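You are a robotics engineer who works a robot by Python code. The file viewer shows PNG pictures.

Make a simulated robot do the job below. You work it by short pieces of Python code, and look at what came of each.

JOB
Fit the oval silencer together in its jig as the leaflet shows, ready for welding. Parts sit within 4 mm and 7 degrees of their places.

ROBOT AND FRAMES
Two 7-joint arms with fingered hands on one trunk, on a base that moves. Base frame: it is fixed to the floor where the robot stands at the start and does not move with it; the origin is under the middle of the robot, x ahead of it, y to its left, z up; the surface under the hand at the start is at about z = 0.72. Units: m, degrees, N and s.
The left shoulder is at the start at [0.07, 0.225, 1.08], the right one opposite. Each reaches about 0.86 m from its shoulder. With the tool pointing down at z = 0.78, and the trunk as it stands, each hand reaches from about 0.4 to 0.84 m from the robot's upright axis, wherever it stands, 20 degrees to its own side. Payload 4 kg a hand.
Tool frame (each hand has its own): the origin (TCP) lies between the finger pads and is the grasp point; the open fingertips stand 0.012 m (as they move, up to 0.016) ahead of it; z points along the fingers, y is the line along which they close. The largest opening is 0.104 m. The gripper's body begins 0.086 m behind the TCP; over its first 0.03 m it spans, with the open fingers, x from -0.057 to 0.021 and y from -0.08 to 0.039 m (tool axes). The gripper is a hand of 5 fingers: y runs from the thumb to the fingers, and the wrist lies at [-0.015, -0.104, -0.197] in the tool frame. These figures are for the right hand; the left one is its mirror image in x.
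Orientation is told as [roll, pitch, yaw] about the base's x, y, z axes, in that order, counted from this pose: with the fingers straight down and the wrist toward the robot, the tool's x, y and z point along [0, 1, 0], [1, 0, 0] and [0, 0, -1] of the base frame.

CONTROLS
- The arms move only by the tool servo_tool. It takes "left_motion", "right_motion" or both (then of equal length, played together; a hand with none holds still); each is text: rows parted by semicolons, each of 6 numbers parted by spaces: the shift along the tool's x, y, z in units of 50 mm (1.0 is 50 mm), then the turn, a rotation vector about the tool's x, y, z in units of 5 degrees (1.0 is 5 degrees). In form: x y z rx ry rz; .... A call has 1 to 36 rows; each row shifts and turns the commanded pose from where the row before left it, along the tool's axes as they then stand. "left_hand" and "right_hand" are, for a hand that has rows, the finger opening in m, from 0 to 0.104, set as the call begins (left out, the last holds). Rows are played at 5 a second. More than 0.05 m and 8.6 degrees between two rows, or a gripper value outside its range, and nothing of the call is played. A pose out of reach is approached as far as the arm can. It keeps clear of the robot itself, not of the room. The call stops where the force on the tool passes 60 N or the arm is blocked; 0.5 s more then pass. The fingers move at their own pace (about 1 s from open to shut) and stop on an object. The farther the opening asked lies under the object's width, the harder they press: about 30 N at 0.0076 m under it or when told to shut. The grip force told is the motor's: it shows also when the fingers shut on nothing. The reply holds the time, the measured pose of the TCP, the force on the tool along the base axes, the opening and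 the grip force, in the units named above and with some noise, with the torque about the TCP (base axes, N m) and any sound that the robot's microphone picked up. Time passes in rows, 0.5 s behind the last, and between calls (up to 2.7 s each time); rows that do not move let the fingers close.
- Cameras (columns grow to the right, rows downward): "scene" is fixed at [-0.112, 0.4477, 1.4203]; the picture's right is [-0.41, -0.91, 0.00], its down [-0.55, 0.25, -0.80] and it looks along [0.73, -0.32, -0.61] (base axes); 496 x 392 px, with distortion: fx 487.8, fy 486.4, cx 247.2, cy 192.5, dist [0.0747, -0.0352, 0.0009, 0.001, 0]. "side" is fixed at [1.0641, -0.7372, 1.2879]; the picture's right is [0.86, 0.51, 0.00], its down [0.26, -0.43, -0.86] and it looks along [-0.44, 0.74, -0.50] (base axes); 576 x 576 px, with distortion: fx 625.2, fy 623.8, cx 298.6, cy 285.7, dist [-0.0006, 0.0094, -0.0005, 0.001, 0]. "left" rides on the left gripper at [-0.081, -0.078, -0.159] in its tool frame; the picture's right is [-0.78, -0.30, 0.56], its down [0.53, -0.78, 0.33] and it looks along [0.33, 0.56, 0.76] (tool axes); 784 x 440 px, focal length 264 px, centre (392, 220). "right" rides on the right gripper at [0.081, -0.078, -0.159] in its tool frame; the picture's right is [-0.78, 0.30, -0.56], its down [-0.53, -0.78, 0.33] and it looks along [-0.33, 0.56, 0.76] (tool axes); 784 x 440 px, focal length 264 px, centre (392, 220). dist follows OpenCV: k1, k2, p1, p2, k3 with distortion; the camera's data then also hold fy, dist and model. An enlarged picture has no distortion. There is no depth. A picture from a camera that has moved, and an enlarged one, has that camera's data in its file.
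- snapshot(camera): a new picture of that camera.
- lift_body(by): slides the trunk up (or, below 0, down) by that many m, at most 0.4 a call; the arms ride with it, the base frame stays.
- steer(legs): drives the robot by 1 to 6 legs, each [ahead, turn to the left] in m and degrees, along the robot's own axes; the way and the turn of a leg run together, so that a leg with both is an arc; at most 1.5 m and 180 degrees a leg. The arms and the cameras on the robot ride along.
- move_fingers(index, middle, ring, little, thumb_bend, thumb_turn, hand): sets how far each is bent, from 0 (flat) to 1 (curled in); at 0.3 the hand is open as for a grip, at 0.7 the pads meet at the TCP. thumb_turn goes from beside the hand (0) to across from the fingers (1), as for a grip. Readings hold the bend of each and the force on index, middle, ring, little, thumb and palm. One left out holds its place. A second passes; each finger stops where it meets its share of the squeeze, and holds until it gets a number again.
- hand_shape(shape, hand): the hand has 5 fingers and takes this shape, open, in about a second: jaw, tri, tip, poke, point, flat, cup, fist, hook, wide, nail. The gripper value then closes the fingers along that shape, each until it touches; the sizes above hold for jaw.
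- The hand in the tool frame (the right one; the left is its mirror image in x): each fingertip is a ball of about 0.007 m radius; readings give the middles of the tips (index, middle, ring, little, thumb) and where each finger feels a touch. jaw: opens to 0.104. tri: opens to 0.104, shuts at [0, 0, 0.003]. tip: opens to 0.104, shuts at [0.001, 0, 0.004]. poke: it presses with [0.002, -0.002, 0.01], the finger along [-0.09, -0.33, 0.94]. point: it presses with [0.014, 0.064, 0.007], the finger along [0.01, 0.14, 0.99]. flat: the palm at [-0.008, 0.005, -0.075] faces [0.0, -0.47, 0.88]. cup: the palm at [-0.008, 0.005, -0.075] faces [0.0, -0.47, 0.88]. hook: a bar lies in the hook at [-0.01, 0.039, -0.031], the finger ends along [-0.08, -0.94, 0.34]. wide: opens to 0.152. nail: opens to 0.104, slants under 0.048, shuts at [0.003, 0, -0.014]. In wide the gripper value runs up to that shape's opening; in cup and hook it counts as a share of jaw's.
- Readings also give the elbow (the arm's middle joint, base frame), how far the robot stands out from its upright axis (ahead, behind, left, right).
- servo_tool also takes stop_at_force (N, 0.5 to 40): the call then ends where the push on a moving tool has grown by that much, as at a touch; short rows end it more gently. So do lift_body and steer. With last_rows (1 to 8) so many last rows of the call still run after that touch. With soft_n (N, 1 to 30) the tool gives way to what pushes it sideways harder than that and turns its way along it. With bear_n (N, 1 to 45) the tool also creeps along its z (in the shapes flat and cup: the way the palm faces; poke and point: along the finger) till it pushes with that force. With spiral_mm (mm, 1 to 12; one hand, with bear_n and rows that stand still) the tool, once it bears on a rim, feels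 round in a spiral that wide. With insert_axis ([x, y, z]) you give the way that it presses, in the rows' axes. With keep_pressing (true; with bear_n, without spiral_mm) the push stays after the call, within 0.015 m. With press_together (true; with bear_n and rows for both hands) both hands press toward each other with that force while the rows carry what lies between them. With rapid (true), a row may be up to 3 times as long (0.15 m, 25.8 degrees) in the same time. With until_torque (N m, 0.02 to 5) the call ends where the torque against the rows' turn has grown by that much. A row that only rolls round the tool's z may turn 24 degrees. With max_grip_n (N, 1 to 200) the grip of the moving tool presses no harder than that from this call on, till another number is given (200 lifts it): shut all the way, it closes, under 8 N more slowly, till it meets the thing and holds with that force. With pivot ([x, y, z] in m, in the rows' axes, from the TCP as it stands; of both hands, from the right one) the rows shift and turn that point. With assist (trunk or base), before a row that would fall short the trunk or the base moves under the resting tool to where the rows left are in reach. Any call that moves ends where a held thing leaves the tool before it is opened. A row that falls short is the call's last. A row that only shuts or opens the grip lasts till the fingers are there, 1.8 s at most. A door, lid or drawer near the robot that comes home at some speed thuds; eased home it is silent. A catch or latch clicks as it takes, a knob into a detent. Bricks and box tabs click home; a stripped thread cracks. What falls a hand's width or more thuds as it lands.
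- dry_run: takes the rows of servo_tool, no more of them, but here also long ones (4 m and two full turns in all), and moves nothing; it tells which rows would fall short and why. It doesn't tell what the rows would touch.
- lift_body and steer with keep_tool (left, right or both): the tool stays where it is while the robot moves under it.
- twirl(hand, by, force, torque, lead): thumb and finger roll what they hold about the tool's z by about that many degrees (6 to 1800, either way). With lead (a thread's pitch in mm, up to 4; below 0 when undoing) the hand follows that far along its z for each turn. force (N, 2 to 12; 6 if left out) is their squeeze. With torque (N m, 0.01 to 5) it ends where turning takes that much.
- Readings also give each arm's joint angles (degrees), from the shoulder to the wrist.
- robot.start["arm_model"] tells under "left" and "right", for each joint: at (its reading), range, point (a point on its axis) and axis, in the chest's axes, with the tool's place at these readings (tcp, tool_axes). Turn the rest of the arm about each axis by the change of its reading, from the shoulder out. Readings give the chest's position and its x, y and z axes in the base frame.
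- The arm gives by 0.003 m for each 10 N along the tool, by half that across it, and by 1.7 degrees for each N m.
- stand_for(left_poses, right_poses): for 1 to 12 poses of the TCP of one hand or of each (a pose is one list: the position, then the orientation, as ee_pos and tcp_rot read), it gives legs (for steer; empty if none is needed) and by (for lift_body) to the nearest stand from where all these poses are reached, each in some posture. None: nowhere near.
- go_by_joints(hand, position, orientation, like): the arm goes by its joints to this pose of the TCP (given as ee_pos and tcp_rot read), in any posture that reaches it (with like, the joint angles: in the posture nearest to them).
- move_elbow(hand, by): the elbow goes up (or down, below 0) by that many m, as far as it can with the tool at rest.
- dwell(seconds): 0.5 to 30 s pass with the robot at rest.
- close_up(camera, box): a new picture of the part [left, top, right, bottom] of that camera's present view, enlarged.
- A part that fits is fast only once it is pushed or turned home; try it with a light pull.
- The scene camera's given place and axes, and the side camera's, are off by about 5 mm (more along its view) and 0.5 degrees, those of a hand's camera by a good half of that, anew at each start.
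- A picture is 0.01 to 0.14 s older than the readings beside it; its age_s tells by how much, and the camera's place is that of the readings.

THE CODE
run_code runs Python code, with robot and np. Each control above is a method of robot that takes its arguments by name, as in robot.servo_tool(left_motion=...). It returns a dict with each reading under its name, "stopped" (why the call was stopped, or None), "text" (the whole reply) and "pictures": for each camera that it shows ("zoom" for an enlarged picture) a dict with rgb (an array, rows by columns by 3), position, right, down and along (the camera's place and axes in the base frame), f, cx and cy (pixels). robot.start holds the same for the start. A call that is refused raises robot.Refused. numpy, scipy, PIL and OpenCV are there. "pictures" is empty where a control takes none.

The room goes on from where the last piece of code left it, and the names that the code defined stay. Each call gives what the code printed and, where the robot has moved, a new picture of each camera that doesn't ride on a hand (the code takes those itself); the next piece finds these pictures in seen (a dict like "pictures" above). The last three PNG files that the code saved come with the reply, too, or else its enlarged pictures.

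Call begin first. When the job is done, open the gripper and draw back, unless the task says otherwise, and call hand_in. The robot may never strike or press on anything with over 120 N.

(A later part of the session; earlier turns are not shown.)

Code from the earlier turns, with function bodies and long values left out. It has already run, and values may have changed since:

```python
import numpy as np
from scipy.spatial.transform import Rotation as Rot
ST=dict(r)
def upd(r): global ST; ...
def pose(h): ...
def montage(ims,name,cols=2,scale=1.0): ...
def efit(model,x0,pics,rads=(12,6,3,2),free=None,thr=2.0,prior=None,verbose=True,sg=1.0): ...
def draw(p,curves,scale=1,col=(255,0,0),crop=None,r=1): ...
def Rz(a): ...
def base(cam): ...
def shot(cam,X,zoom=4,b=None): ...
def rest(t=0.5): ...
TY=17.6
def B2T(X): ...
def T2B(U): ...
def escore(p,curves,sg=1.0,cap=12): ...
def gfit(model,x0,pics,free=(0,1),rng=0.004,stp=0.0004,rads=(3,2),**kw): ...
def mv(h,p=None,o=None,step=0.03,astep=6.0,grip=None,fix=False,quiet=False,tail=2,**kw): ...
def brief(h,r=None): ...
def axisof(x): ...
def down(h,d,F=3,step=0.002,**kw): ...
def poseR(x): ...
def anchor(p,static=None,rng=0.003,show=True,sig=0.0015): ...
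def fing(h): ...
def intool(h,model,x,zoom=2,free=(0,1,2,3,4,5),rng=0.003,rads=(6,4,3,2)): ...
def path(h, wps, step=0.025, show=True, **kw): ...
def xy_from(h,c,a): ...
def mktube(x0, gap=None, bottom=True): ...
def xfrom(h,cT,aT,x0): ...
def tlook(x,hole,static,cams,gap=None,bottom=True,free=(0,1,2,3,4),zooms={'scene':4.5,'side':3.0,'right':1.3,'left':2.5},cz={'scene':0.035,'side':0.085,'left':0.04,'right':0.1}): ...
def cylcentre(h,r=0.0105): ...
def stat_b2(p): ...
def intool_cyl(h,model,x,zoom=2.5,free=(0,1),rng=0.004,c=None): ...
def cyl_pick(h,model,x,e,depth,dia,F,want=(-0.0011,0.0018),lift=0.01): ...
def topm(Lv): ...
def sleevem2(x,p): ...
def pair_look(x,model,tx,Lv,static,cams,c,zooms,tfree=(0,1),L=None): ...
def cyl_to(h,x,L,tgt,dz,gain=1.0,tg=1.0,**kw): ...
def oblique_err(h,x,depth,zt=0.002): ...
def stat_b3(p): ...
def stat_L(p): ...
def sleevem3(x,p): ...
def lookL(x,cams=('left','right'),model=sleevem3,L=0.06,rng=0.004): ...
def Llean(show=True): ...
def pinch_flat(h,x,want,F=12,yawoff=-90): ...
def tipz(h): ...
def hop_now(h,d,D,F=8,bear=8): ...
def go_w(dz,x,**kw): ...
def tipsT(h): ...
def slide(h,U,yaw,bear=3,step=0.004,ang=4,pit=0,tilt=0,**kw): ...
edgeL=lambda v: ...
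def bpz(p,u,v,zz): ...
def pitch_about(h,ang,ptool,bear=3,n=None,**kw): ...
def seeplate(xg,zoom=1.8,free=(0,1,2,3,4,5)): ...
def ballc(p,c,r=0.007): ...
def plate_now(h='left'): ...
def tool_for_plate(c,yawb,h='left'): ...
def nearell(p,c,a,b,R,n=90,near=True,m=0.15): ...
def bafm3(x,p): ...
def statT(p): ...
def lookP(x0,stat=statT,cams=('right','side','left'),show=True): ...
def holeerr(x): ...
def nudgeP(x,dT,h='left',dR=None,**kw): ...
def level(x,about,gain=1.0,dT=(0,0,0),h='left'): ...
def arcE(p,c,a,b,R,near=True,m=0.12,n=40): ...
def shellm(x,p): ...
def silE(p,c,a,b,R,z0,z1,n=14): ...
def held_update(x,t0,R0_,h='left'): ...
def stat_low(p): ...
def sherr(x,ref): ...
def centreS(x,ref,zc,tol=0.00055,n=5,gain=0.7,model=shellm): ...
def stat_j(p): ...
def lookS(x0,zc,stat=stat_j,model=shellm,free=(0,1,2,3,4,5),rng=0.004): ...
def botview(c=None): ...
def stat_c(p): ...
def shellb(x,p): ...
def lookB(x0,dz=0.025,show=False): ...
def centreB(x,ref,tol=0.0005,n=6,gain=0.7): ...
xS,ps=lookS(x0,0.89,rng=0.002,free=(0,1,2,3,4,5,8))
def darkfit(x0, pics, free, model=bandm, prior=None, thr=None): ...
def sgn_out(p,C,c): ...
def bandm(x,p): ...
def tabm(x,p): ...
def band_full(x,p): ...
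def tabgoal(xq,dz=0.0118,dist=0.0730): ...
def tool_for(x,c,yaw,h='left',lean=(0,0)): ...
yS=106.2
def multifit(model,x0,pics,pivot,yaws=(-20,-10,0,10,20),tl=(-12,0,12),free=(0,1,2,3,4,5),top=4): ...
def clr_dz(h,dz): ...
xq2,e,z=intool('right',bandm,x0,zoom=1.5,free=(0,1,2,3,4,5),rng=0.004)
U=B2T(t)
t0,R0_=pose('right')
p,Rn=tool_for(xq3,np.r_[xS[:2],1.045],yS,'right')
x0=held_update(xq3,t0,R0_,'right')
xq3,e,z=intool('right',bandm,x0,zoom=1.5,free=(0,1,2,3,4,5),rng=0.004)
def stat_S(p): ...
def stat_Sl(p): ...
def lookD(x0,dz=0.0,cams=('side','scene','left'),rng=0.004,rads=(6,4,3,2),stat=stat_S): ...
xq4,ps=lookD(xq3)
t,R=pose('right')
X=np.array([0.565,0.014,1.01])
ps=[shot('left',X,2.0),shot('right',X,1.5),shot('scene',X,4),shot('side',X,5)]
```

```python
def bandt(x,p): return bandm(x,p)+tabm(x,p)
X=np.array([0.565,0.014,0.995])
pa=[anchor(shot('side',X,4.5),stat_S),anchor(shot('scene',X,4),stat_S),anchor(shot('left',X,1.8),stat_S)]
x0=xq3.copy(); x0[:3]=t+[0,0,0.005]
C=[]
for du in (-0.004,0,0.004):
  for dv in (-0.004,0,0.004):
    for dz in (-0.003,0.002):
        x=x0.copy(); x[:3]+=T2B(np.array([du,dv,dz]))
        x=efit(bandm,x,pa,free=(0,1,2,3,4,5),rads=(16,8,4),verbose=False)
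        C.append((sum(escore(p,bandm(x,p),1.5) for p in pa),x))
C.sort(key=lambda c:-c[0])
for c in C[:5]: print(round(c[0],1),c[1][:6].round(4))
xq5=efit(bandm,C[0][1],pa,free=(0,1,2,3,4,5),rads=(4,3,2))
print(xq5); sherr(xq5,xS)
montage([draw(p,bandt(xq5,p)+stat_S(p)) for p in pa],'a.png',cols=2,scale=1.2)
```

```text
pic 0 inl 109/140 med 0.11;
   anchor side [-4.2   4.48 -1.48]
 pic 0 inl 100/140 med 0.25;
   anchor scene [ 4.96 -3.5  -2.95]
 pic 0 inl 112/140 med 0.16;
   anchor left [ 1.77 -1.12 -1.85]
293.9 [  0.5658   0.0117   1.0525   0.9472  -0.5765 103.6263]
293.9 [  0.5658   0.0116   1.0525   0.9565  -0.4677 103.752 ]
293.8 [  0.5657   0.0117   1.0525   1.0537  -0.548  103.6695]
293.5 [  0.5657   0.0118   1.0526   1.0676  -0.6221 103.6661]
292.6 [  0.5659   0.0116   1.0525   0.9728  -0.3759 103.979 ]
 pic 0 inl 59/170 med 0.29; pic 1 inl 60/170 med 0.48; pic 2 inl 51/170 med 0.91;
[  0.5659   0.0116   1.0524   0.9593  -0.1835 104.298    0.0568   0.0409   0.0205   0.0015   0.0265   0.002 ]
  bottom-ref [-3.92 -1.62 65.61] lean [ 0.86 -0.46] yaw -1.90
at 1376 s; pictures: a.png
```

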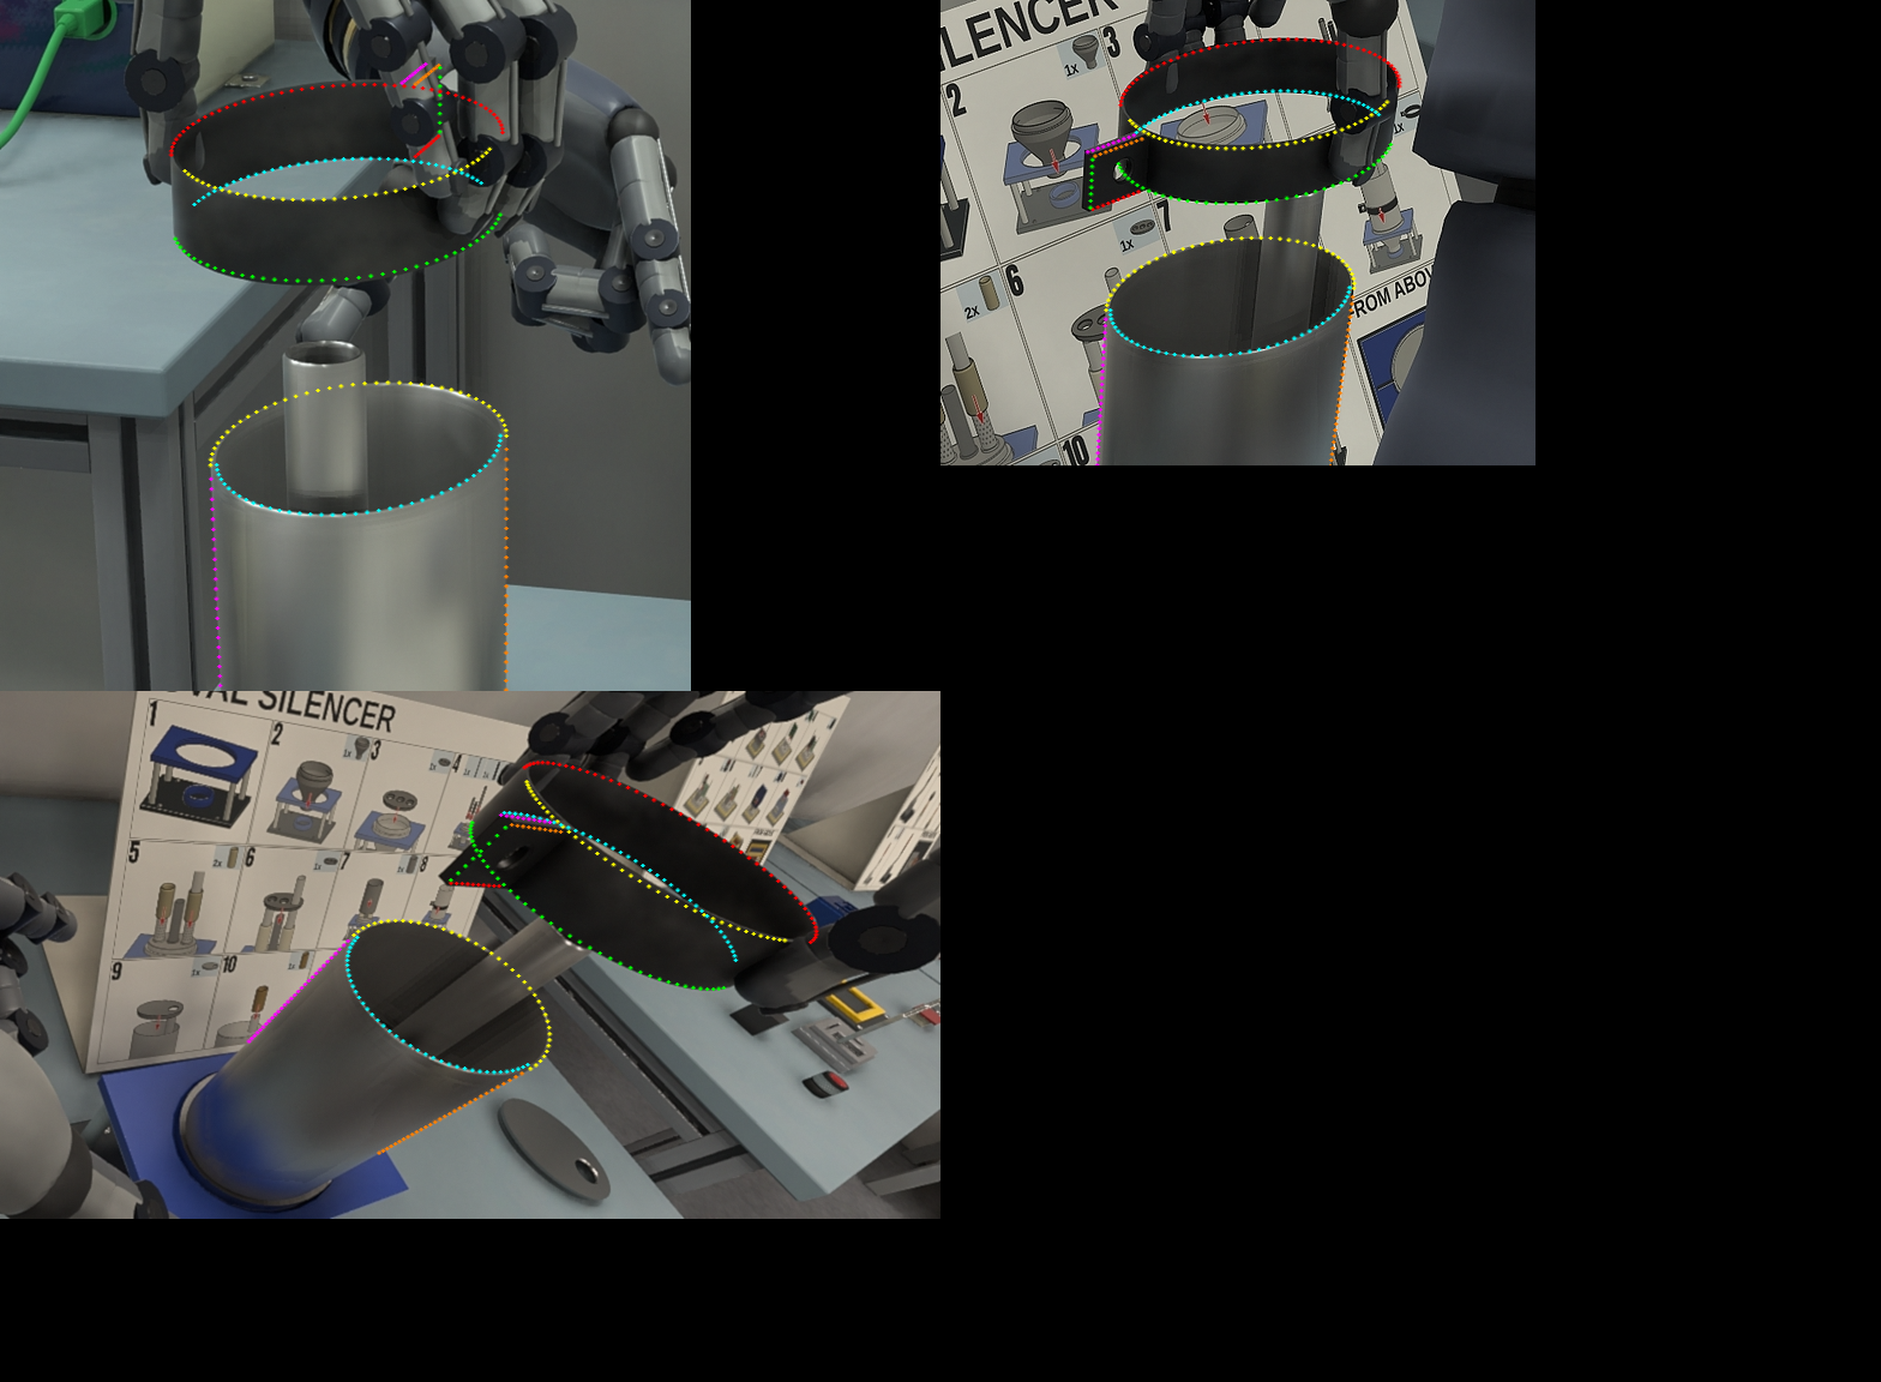

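```python
def alignD(x,dz,gain=1.0,gr=1.0,step=0.006,**kw):
    t0,R0_=pose('right'); Rb=poseR(x); b=x[:3]-Rb[:,2]*x[8]
    Rw=Rz(xS[5]); dR=Rot.from_rotvec(gr*Rot.from_matrix(Rw@Rb.T).as_rotvec()).as_matrix()
    bw=b.copy(); bw[:2]+=gain*(xS[:2]-b[:2]); bw[2]+=dz
    t1=bw+dR@(t0-b)
    r=mv('right',t1,dR@R0_,step=step,quiet=True,**kw)
    brief('right',r)
    return held_update(x,t0,R0_,'right')
xq6=alignD(xq5,-0.0,1.0,1.0)
t0,R0_=pose('right'); r=down('right',0.048,F=3,step=0.005); xq6=held_update(xq6,t0,R0_,'right')
sherr(xq6,xS)
def lookD2(x,rads=(8,4,3,2),cams=('side','scene','left'),zc=0.975):
    X=np.r_[xS[:2],zc]
    pa=[anchor(shot(c,X,{'side':6,'scene':6,'left':2.5,'right':2}[c]),stat_Sb,show=False) for c in cams]
    x=efit(bandm,x,pa,free=(0,1,2,3,4,5),rads=rads); sherr(x,xS)
    return x,pa
def stat_Sb(p):
    R=poseR(xS); c=xS[:3]
    return [arcE(p,c,0.0543,0.0383,R,True,0.0,40)]+silE(p,c,0.056,0.040,R,-0.06,-0.004,30)
xq7,pa=lookD2(xq6)
montage([draw(p,bandt(xq7,p)+stat_Sb(p)) for p in pa],'a.png',cols=2,scale=1.2)
```

```text
right t=1376.7 pos=[0.5651, 0.0152, 1.0443] rot=[2.3, -0.1, 14.6] F=[-0.03, 0.15, -1.41] T=[-0.02, -0.02, 0.02] w=0.0805 g=12.3
right t=1379.2 pos=[0.5656, 0.0147, 0.998] rot=[2.3, -0.1, 14.6] F=[1.0, 0.5, -1.0] T=[0.03, -0.02, 0.01] w=0.0805 g=12.4
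  bottom-ref [ 0.21 -0.91 18.36] lean [ 0.08 -0.3 ] yaw -0.20
 pic 0 inl 38/170 med 0.46; pic 1 inl 64/170 med 0.68; pic 2 inl 66/170 med 0.68;
  bottom-ref [-0.57  0.48 17.02] lean [ 0.33 -0.39] yaw 0.33
at 1379 s; pictures: scene, side, a.png
```

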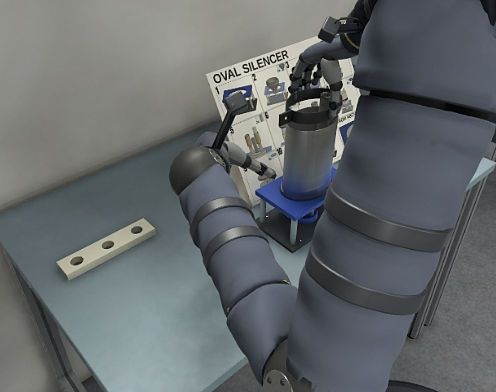

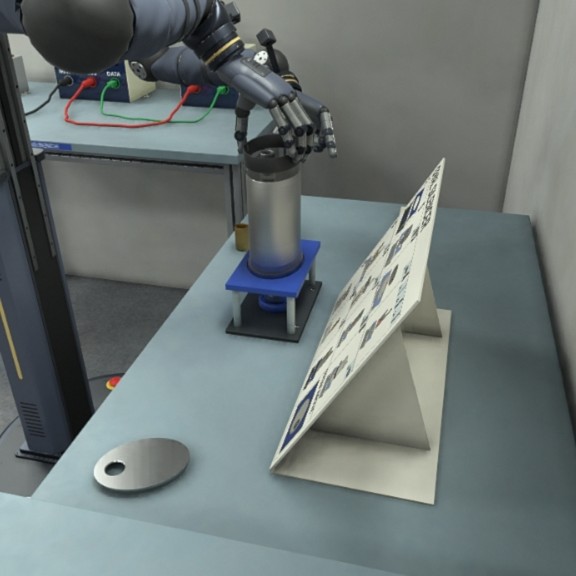

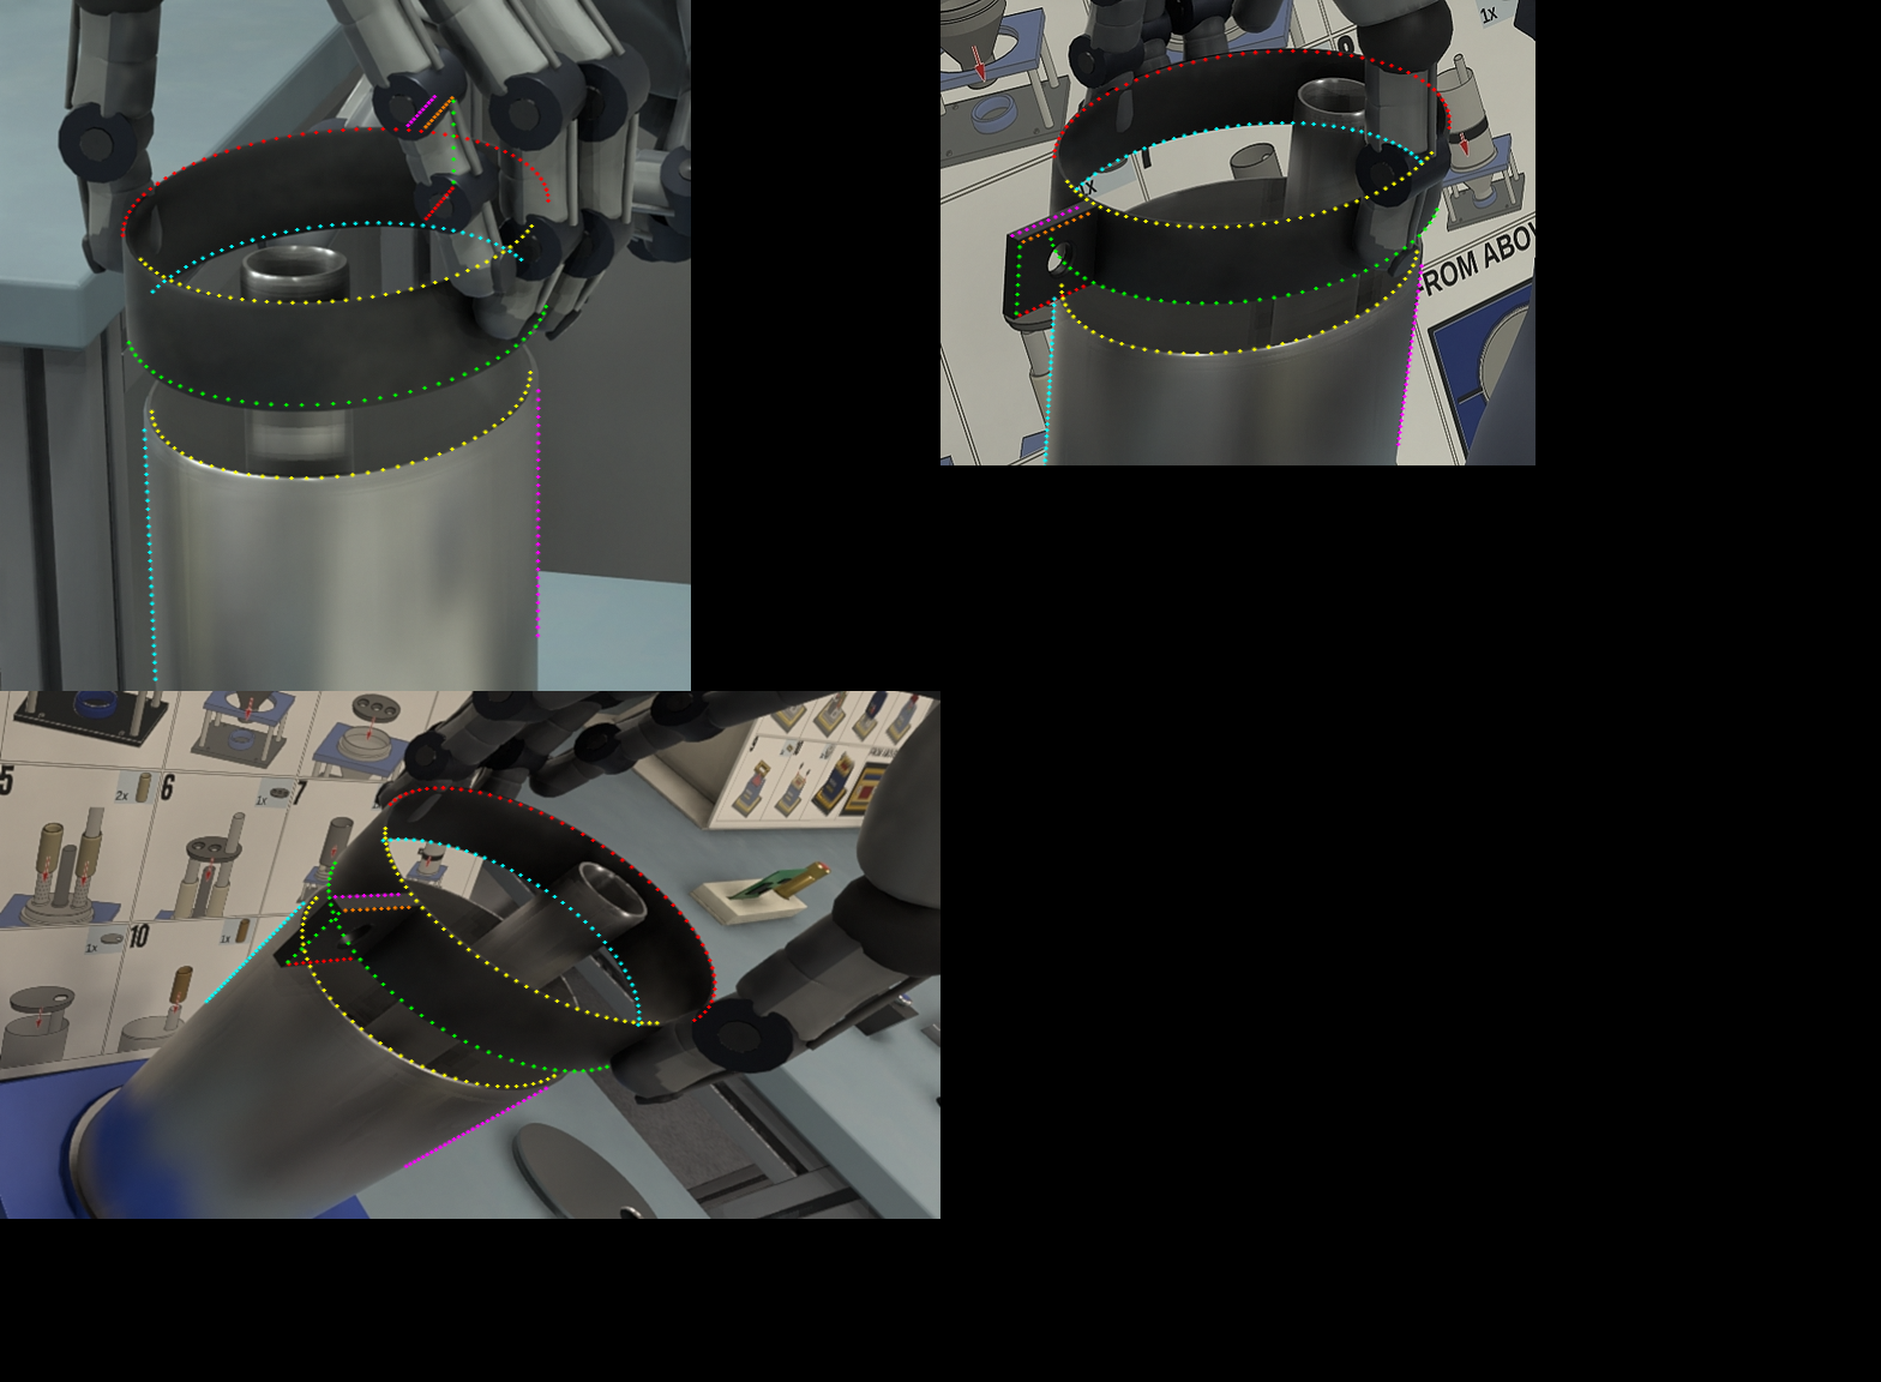

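```python
t0,R0_=pose('right'); r=down('right',0.0135,F=2.5,step=0.003); xq8=held_update(xq7,t0,R0_,'right')
sherr(xq8,xS)
def stat_Sc(p):
    R=poseR(xS); c=xS[:3]
    return silE(p,c,0.056,0.040,R,-0.06,-0.006,30)+[arcE(p,c,0.0543,0.0383,R,True,0.0,40)]
xq9,pa=lookD2(xq8,zc=0.965)
montage([draw(p,bandt(xq9,p)+stat_Sb(p),r=0.7) for p in pa],'a.png',cols=2,scale=1.2)
montage(pa,'b.png',cols=2,scale=1.2)
```

```text
right t=1380.5 pos=[0.5651, 0.0164, 0.9835] rot=[2.3, -0.1, 14.6] F=[0.4, -0.3, -1.3] T=[-0.04, 0.01, 0.01] w=0.0800 g=11.7
  bottom-ref [-0.53  2.26  2.52] lean [ 0.33 -0.39] yaw 0.33
 pic 0 inl 47/170 med 0.42; pic 1 inl 43/170 med 0.66; pic 2 inl 96/170 med 0.39;
  bottom-ref [0.09 1.49 4.07] lean [-0.43  0.03] yaw 0.10
at 1381 s; pictures: scene, side, a.png, b.png
```

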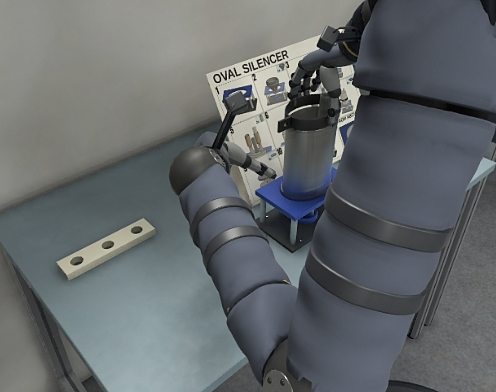

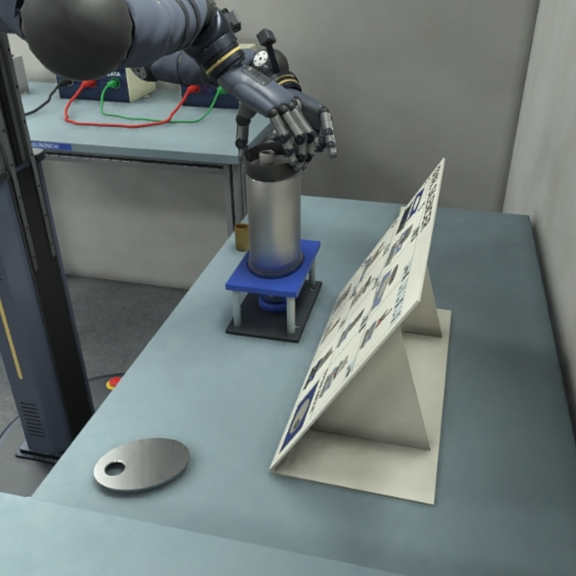

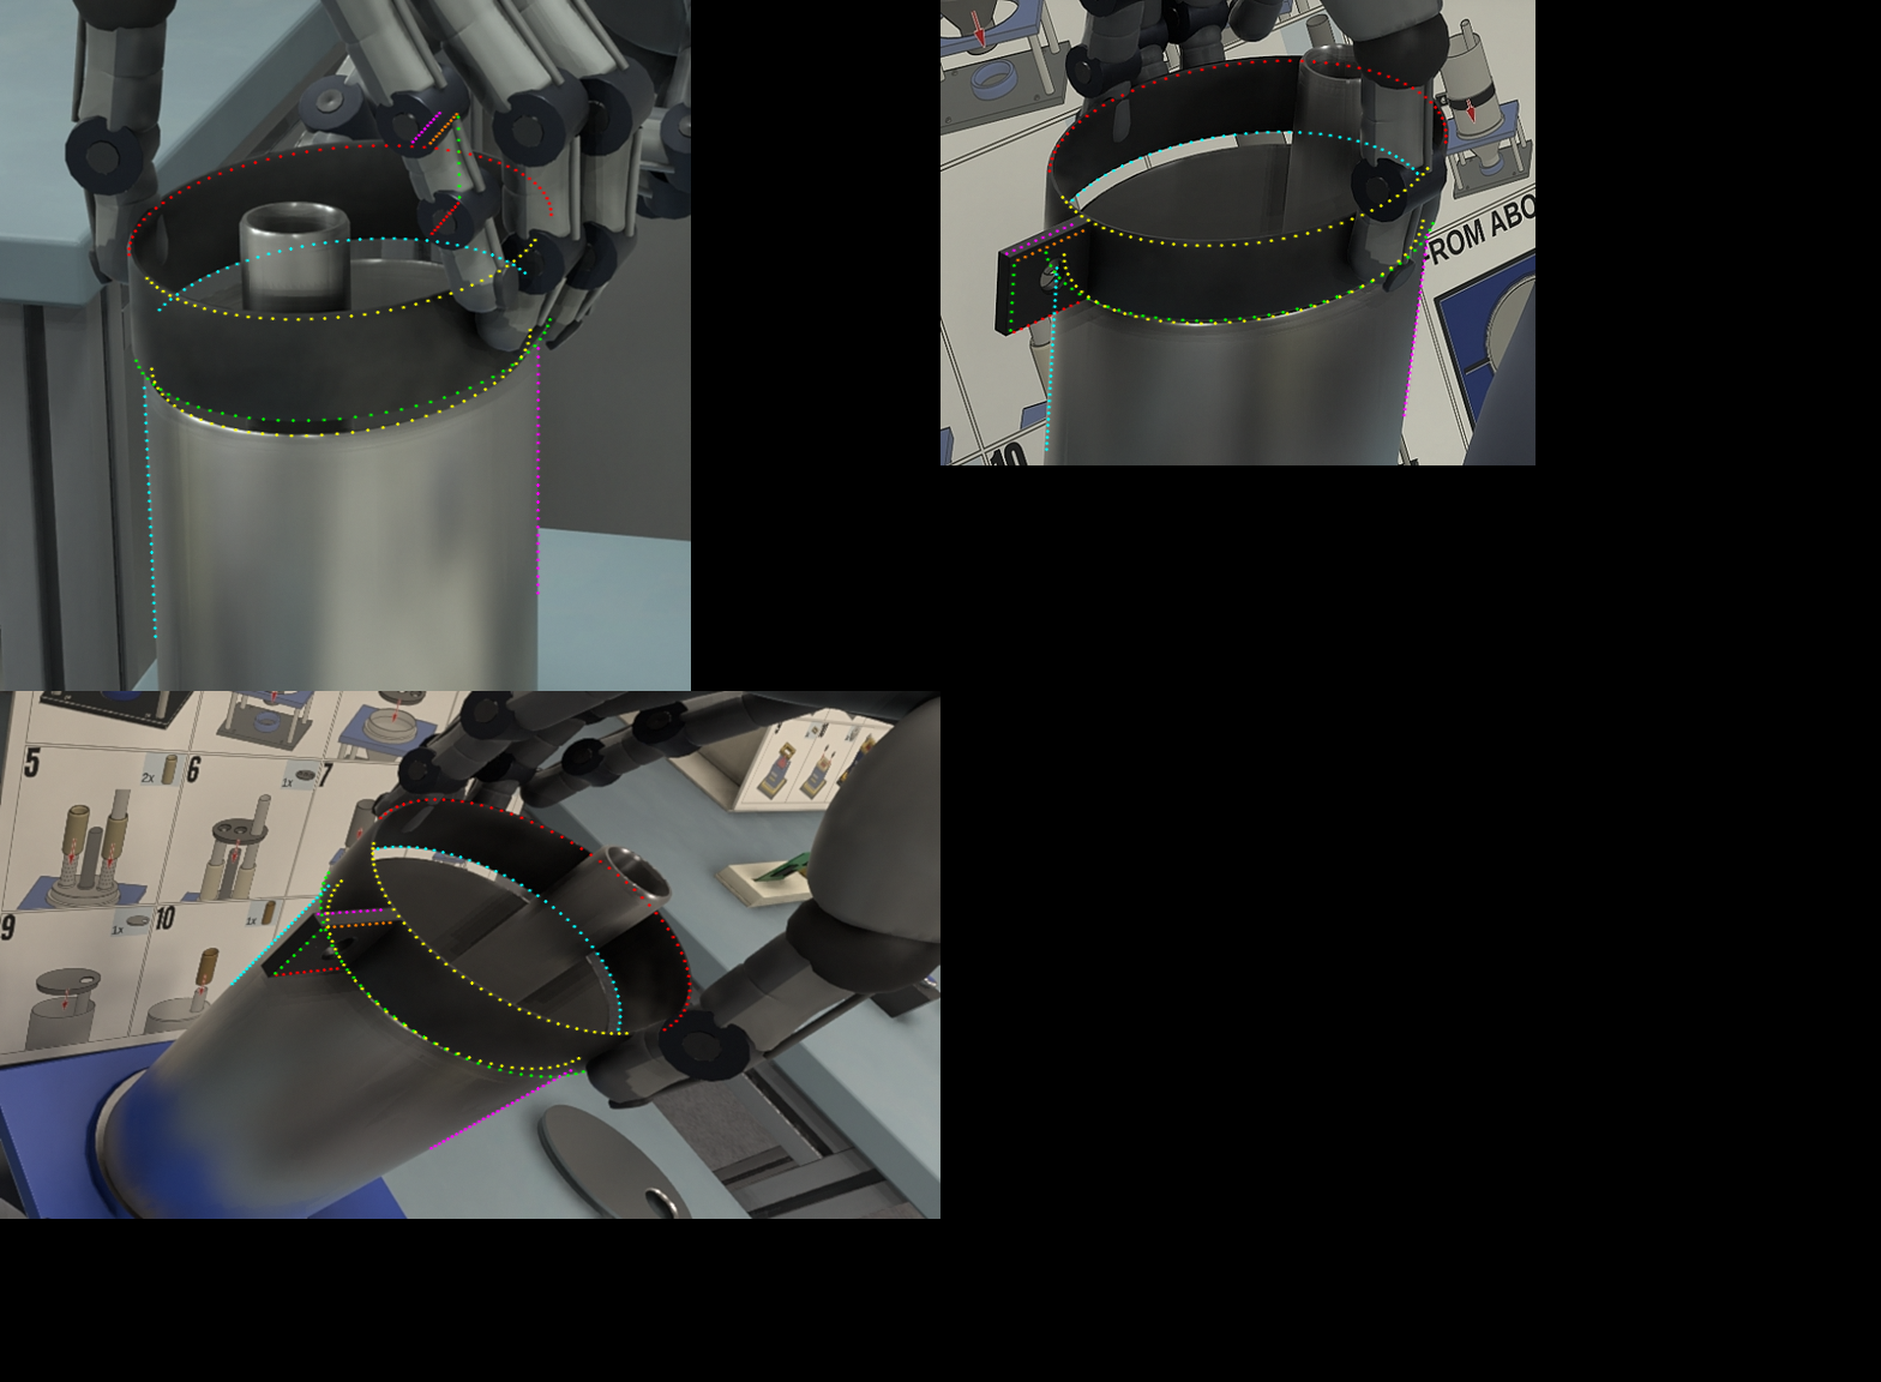

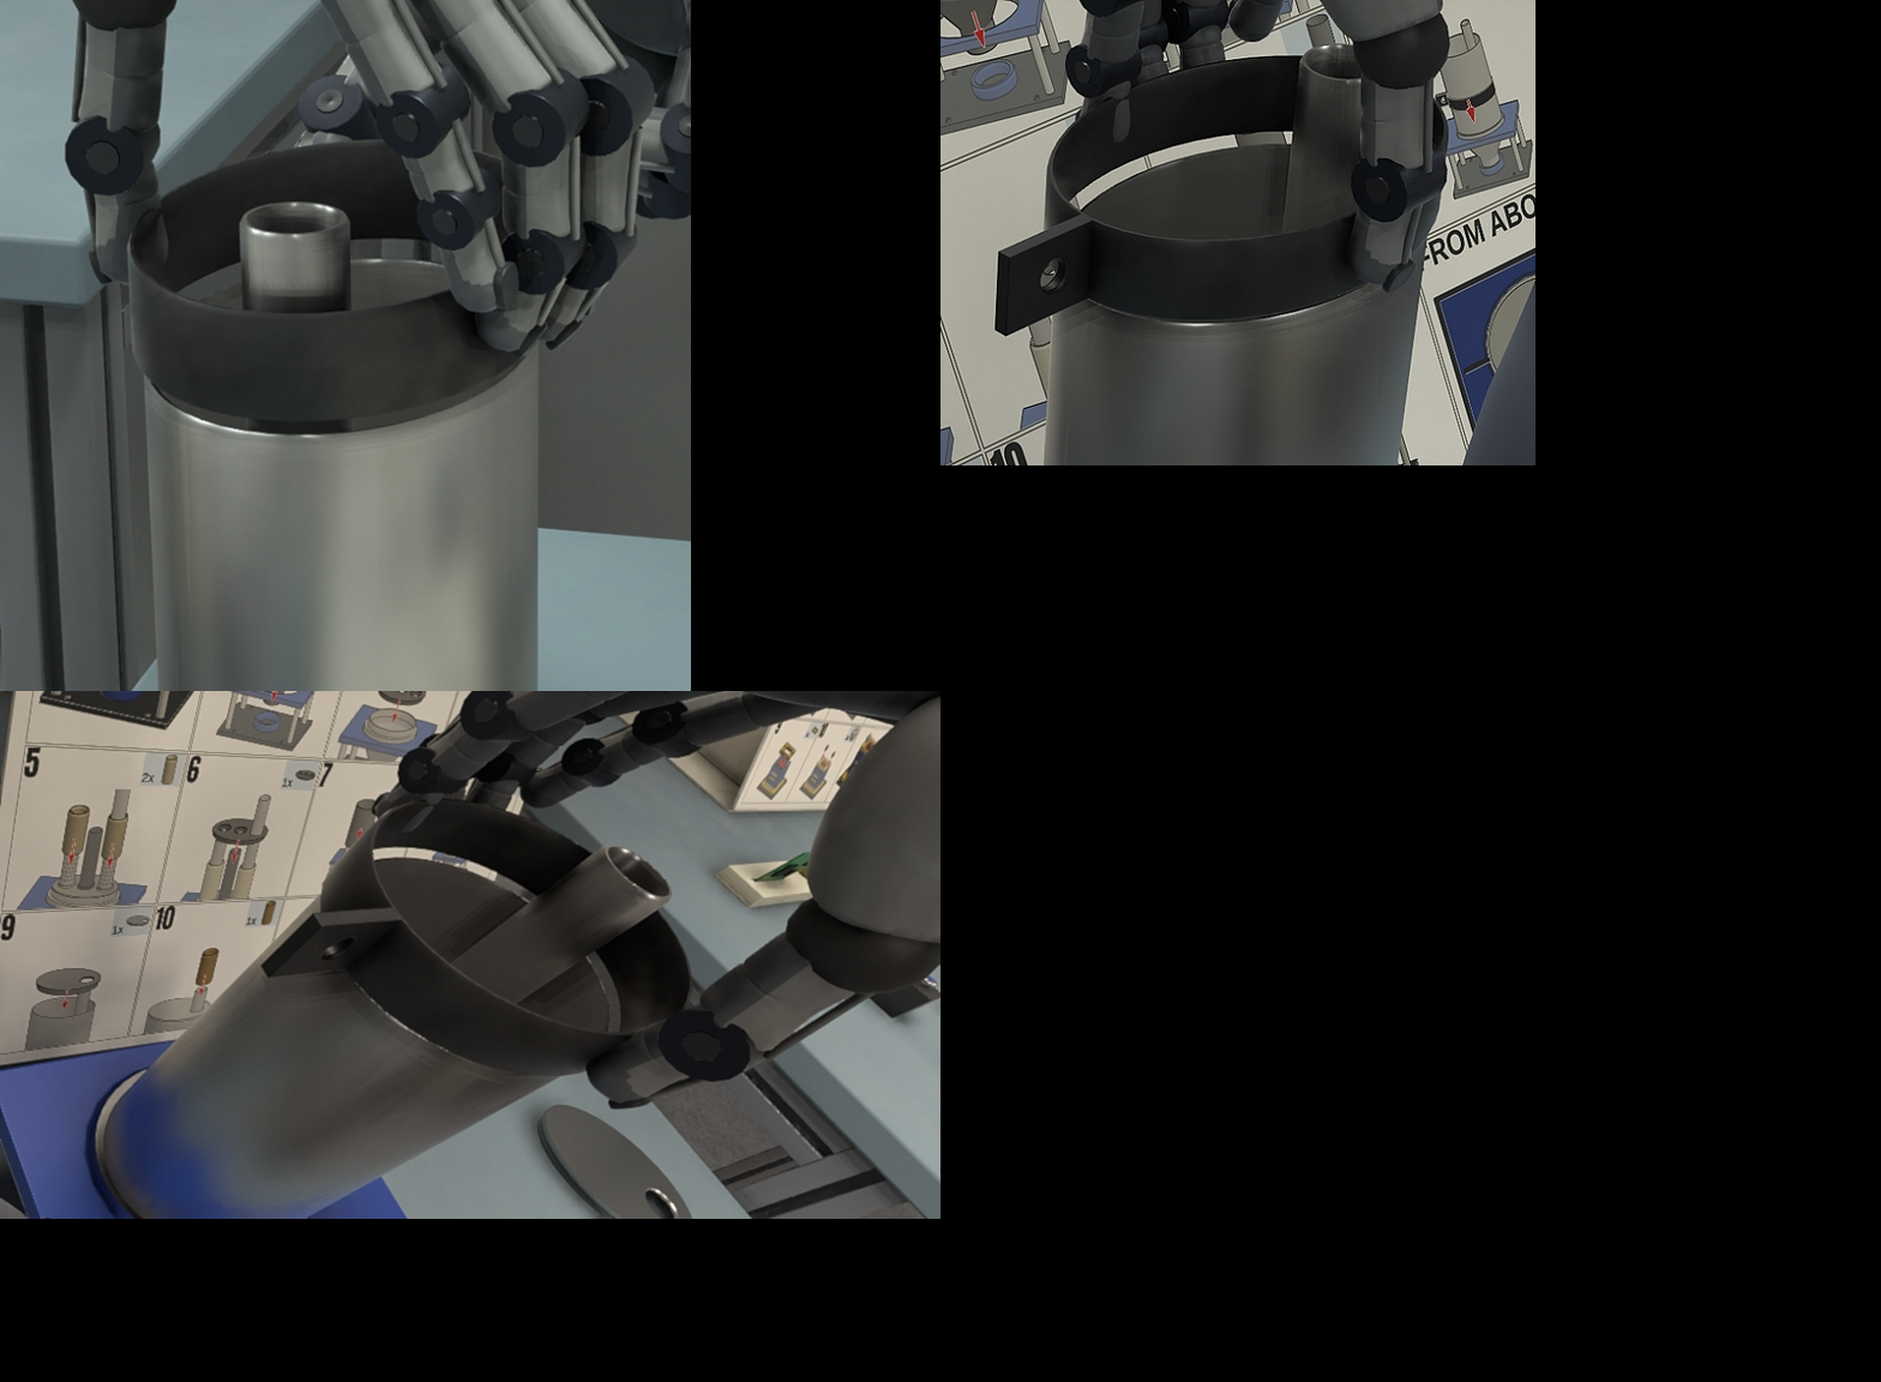

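```python
xq10,r=nudgeP(xq9,[0.0003,-0.0013,-0.001],'right',step=0.001); brief('right',r); sherr(xq10,xS)
def bandm2(x,p):
    R=poseR(x); c=x[:3]; a,b,H,w,L,ht=x[6:12]; n=R[:,2]
    o=[arcE(p,c,a+w,b+w,R,False,0.0,50),arcE(p,c-n*H,a+w,b+w,R,True),arcE(p,c,a,b,R,True,0.3,40),arcE(p,c-n*H,a,b,R,False,0.45,40)]
    return o+silE(p,c,a+w,b+w,R,-H+0.002,-0.002,8)
def lookD3(x,rads=(5,3,2),cams=('side','scene','left'),zc=0.965,stat=stat_Sb):
    X=np.r_[xS[:2],zc]
    pa=[anchor(shot(c,X,{'side':6,'scene':6,'left':3,'right':2}[c]),stat,show=False) for c in cams]
    x=efit(bandm2,x,pa,free=(0,1,2,3,4,5),rads=rads); sherr(x,xS)
    return x,pa
xq11,pa=lookD3(xq10)
montage([draw(p,bandm2(xq11,p)+stat_Sb(p),r=0.7) for p in pa],'a.png',cols=2,scale=1.2)
```

```text
right t=1381.4 pos=[0.5648, 0.0142, 0.9824] rot=[2.3, -0.1, 14.6] F=[-0.14, 0.04, -1.28] T=[-0.03, -0.02, -0.01] w=0.0800 g=11.9
  bottom-ref [-0.86 -0.51  2.97] lean [-0.43  0.03] yaw 0.10
 pic 0 inl 53/186 med 0.51; pic 1 inl 92/186 med 0.66; pic 2 inl 95/186 med 0.57;
  bottom-ref [ 0.1  -0.25  3.03] lean [-0.21 -0.02] yaw -0.82
at 1381 s; pictures: scene, side, a.png
```

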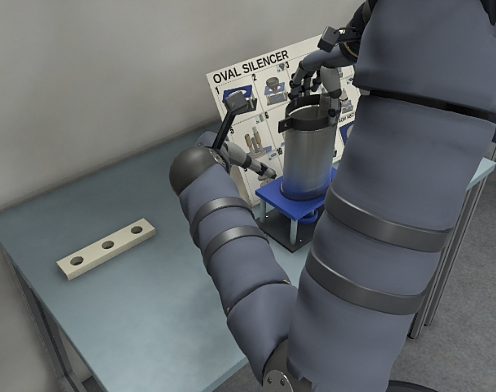

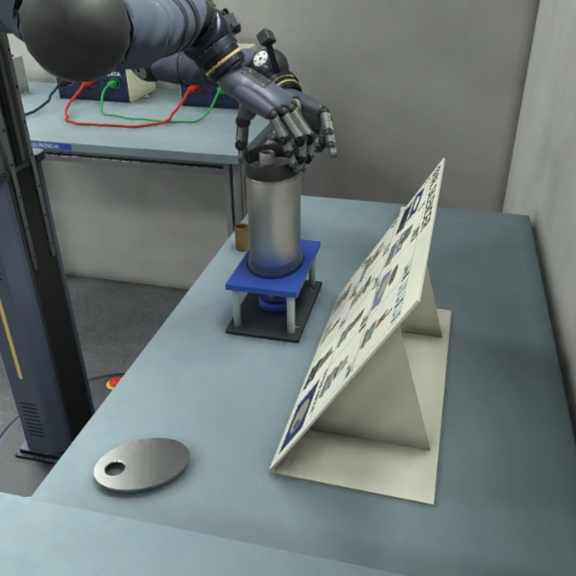

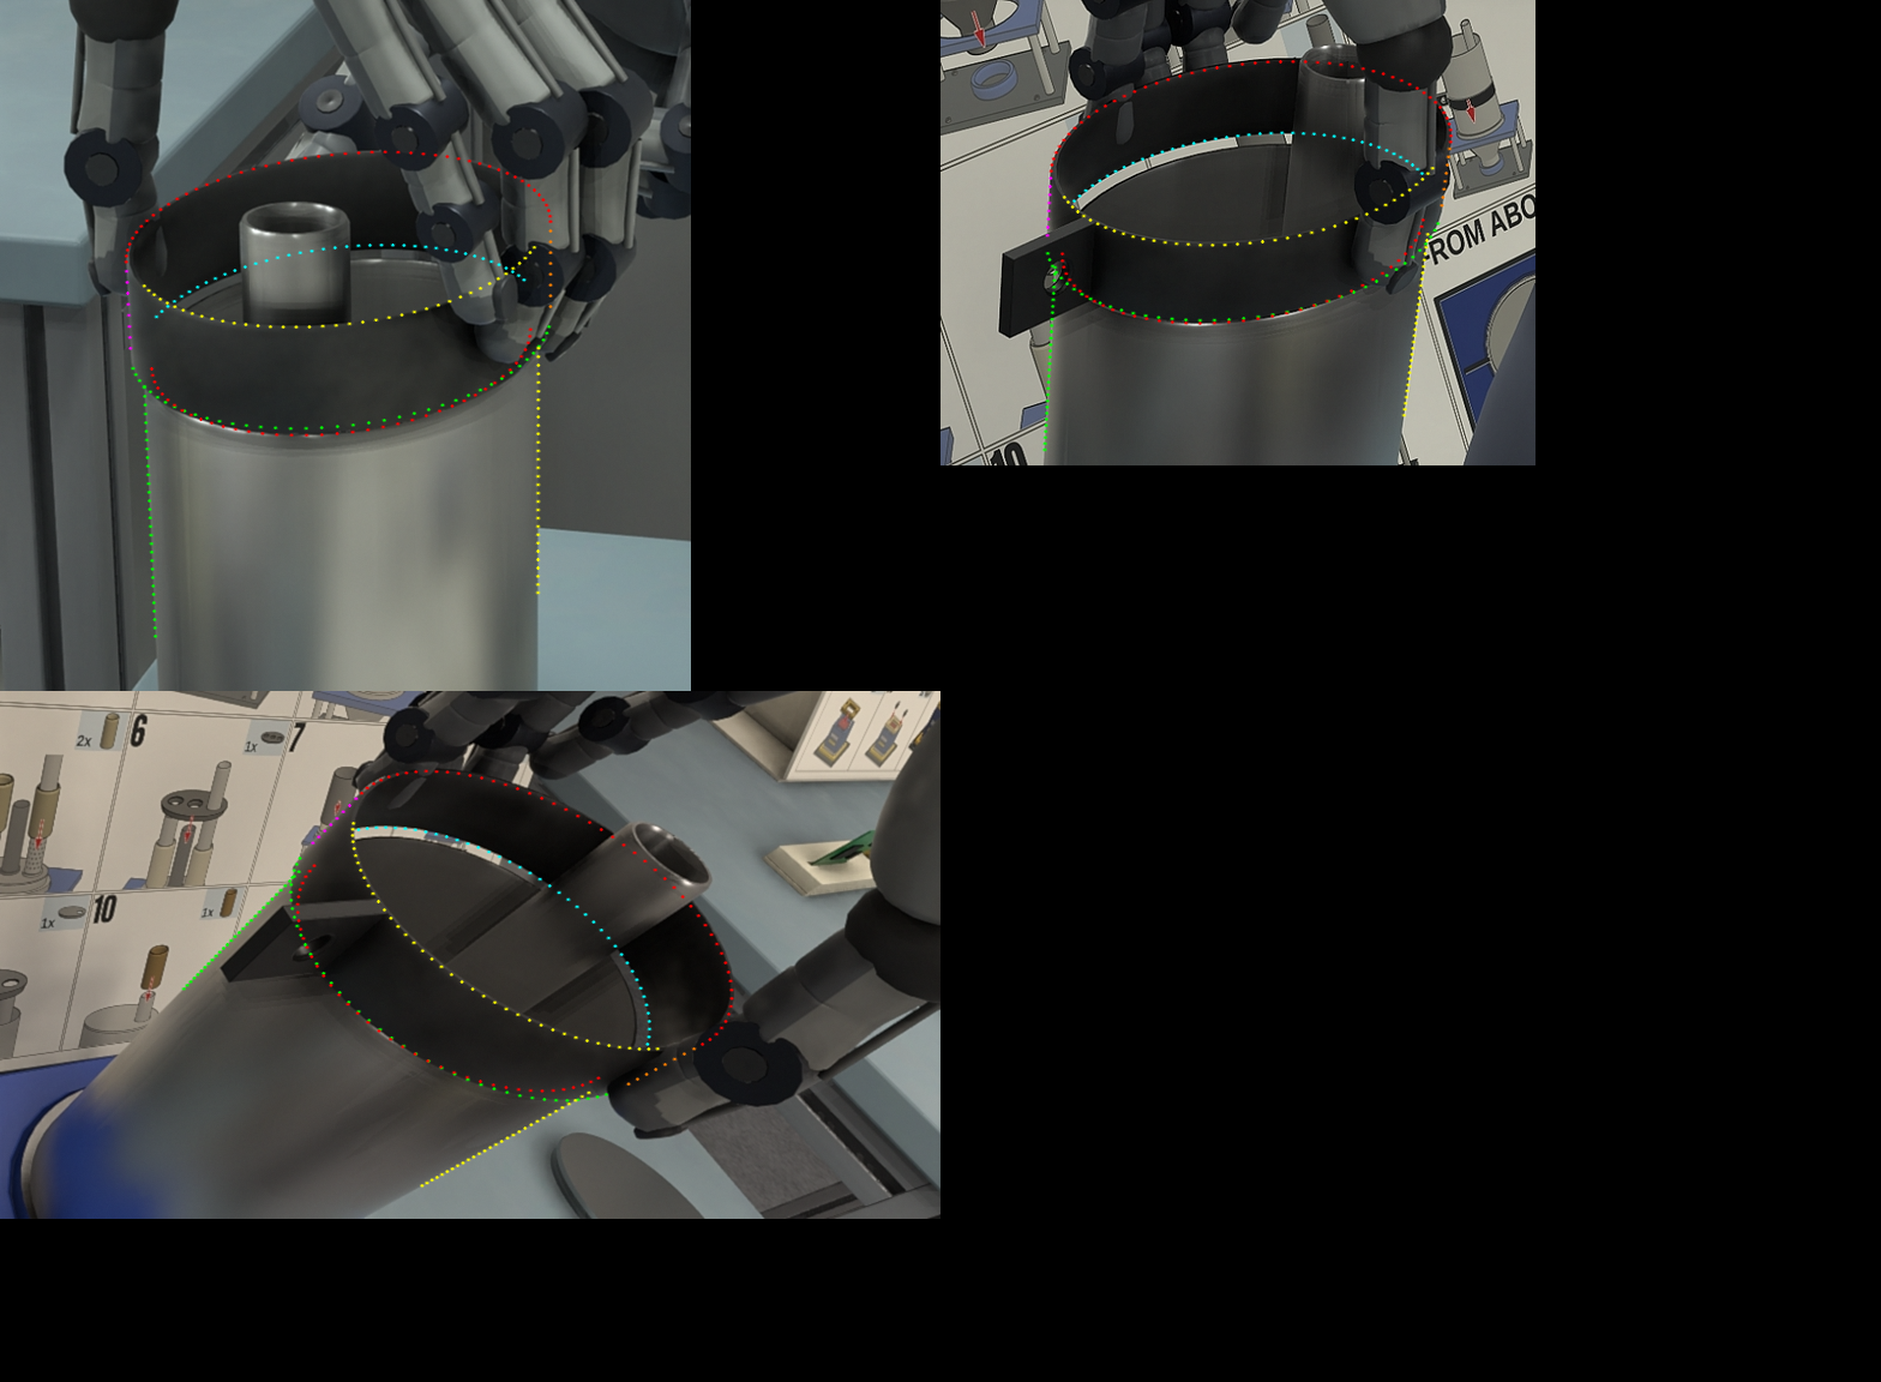

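```python
t0,R0_=pose('right')
r=robot.lift_body(by=-0.010,stop_at_force=2); upd(r); print(r['stopped']); brief('right',r); brief('left',r)
xq12=held_update(xq11,t0,R0_,'right'); sherr(xq12,xS)
X=np.r_[xS[:2],0.965]
montage([shot('side',X,6),shot('scene',X,6),shot('left',X,3),shot('right',X,2.5)],'a.png',cols=2,scale=1.1)
```

```text
None
right t=1382.8 pos=[0.5654, 0.0146, 0.9724] rot=[2.4, -0.1, 14.6] F=[-0.4, 0.5, -1.4] T=[-0.03, -0.02, 0.03] w=0.0800 g=12.0
left t=1382.8 pos=[0.5245, 0.1663, 0.937] rot=[-54.8, 0.1, 16.2] F=[-0.1, 0.2, 0.1] T=[-0.01, -0.01, -0.03] w=0.1037 g=0.1
  bottom-ref [ 0.8  -0.03 -6.97] lean [-0.21 -0.12] yaw -0.82
at 1383 s; pictures: scene, side, a.png
```

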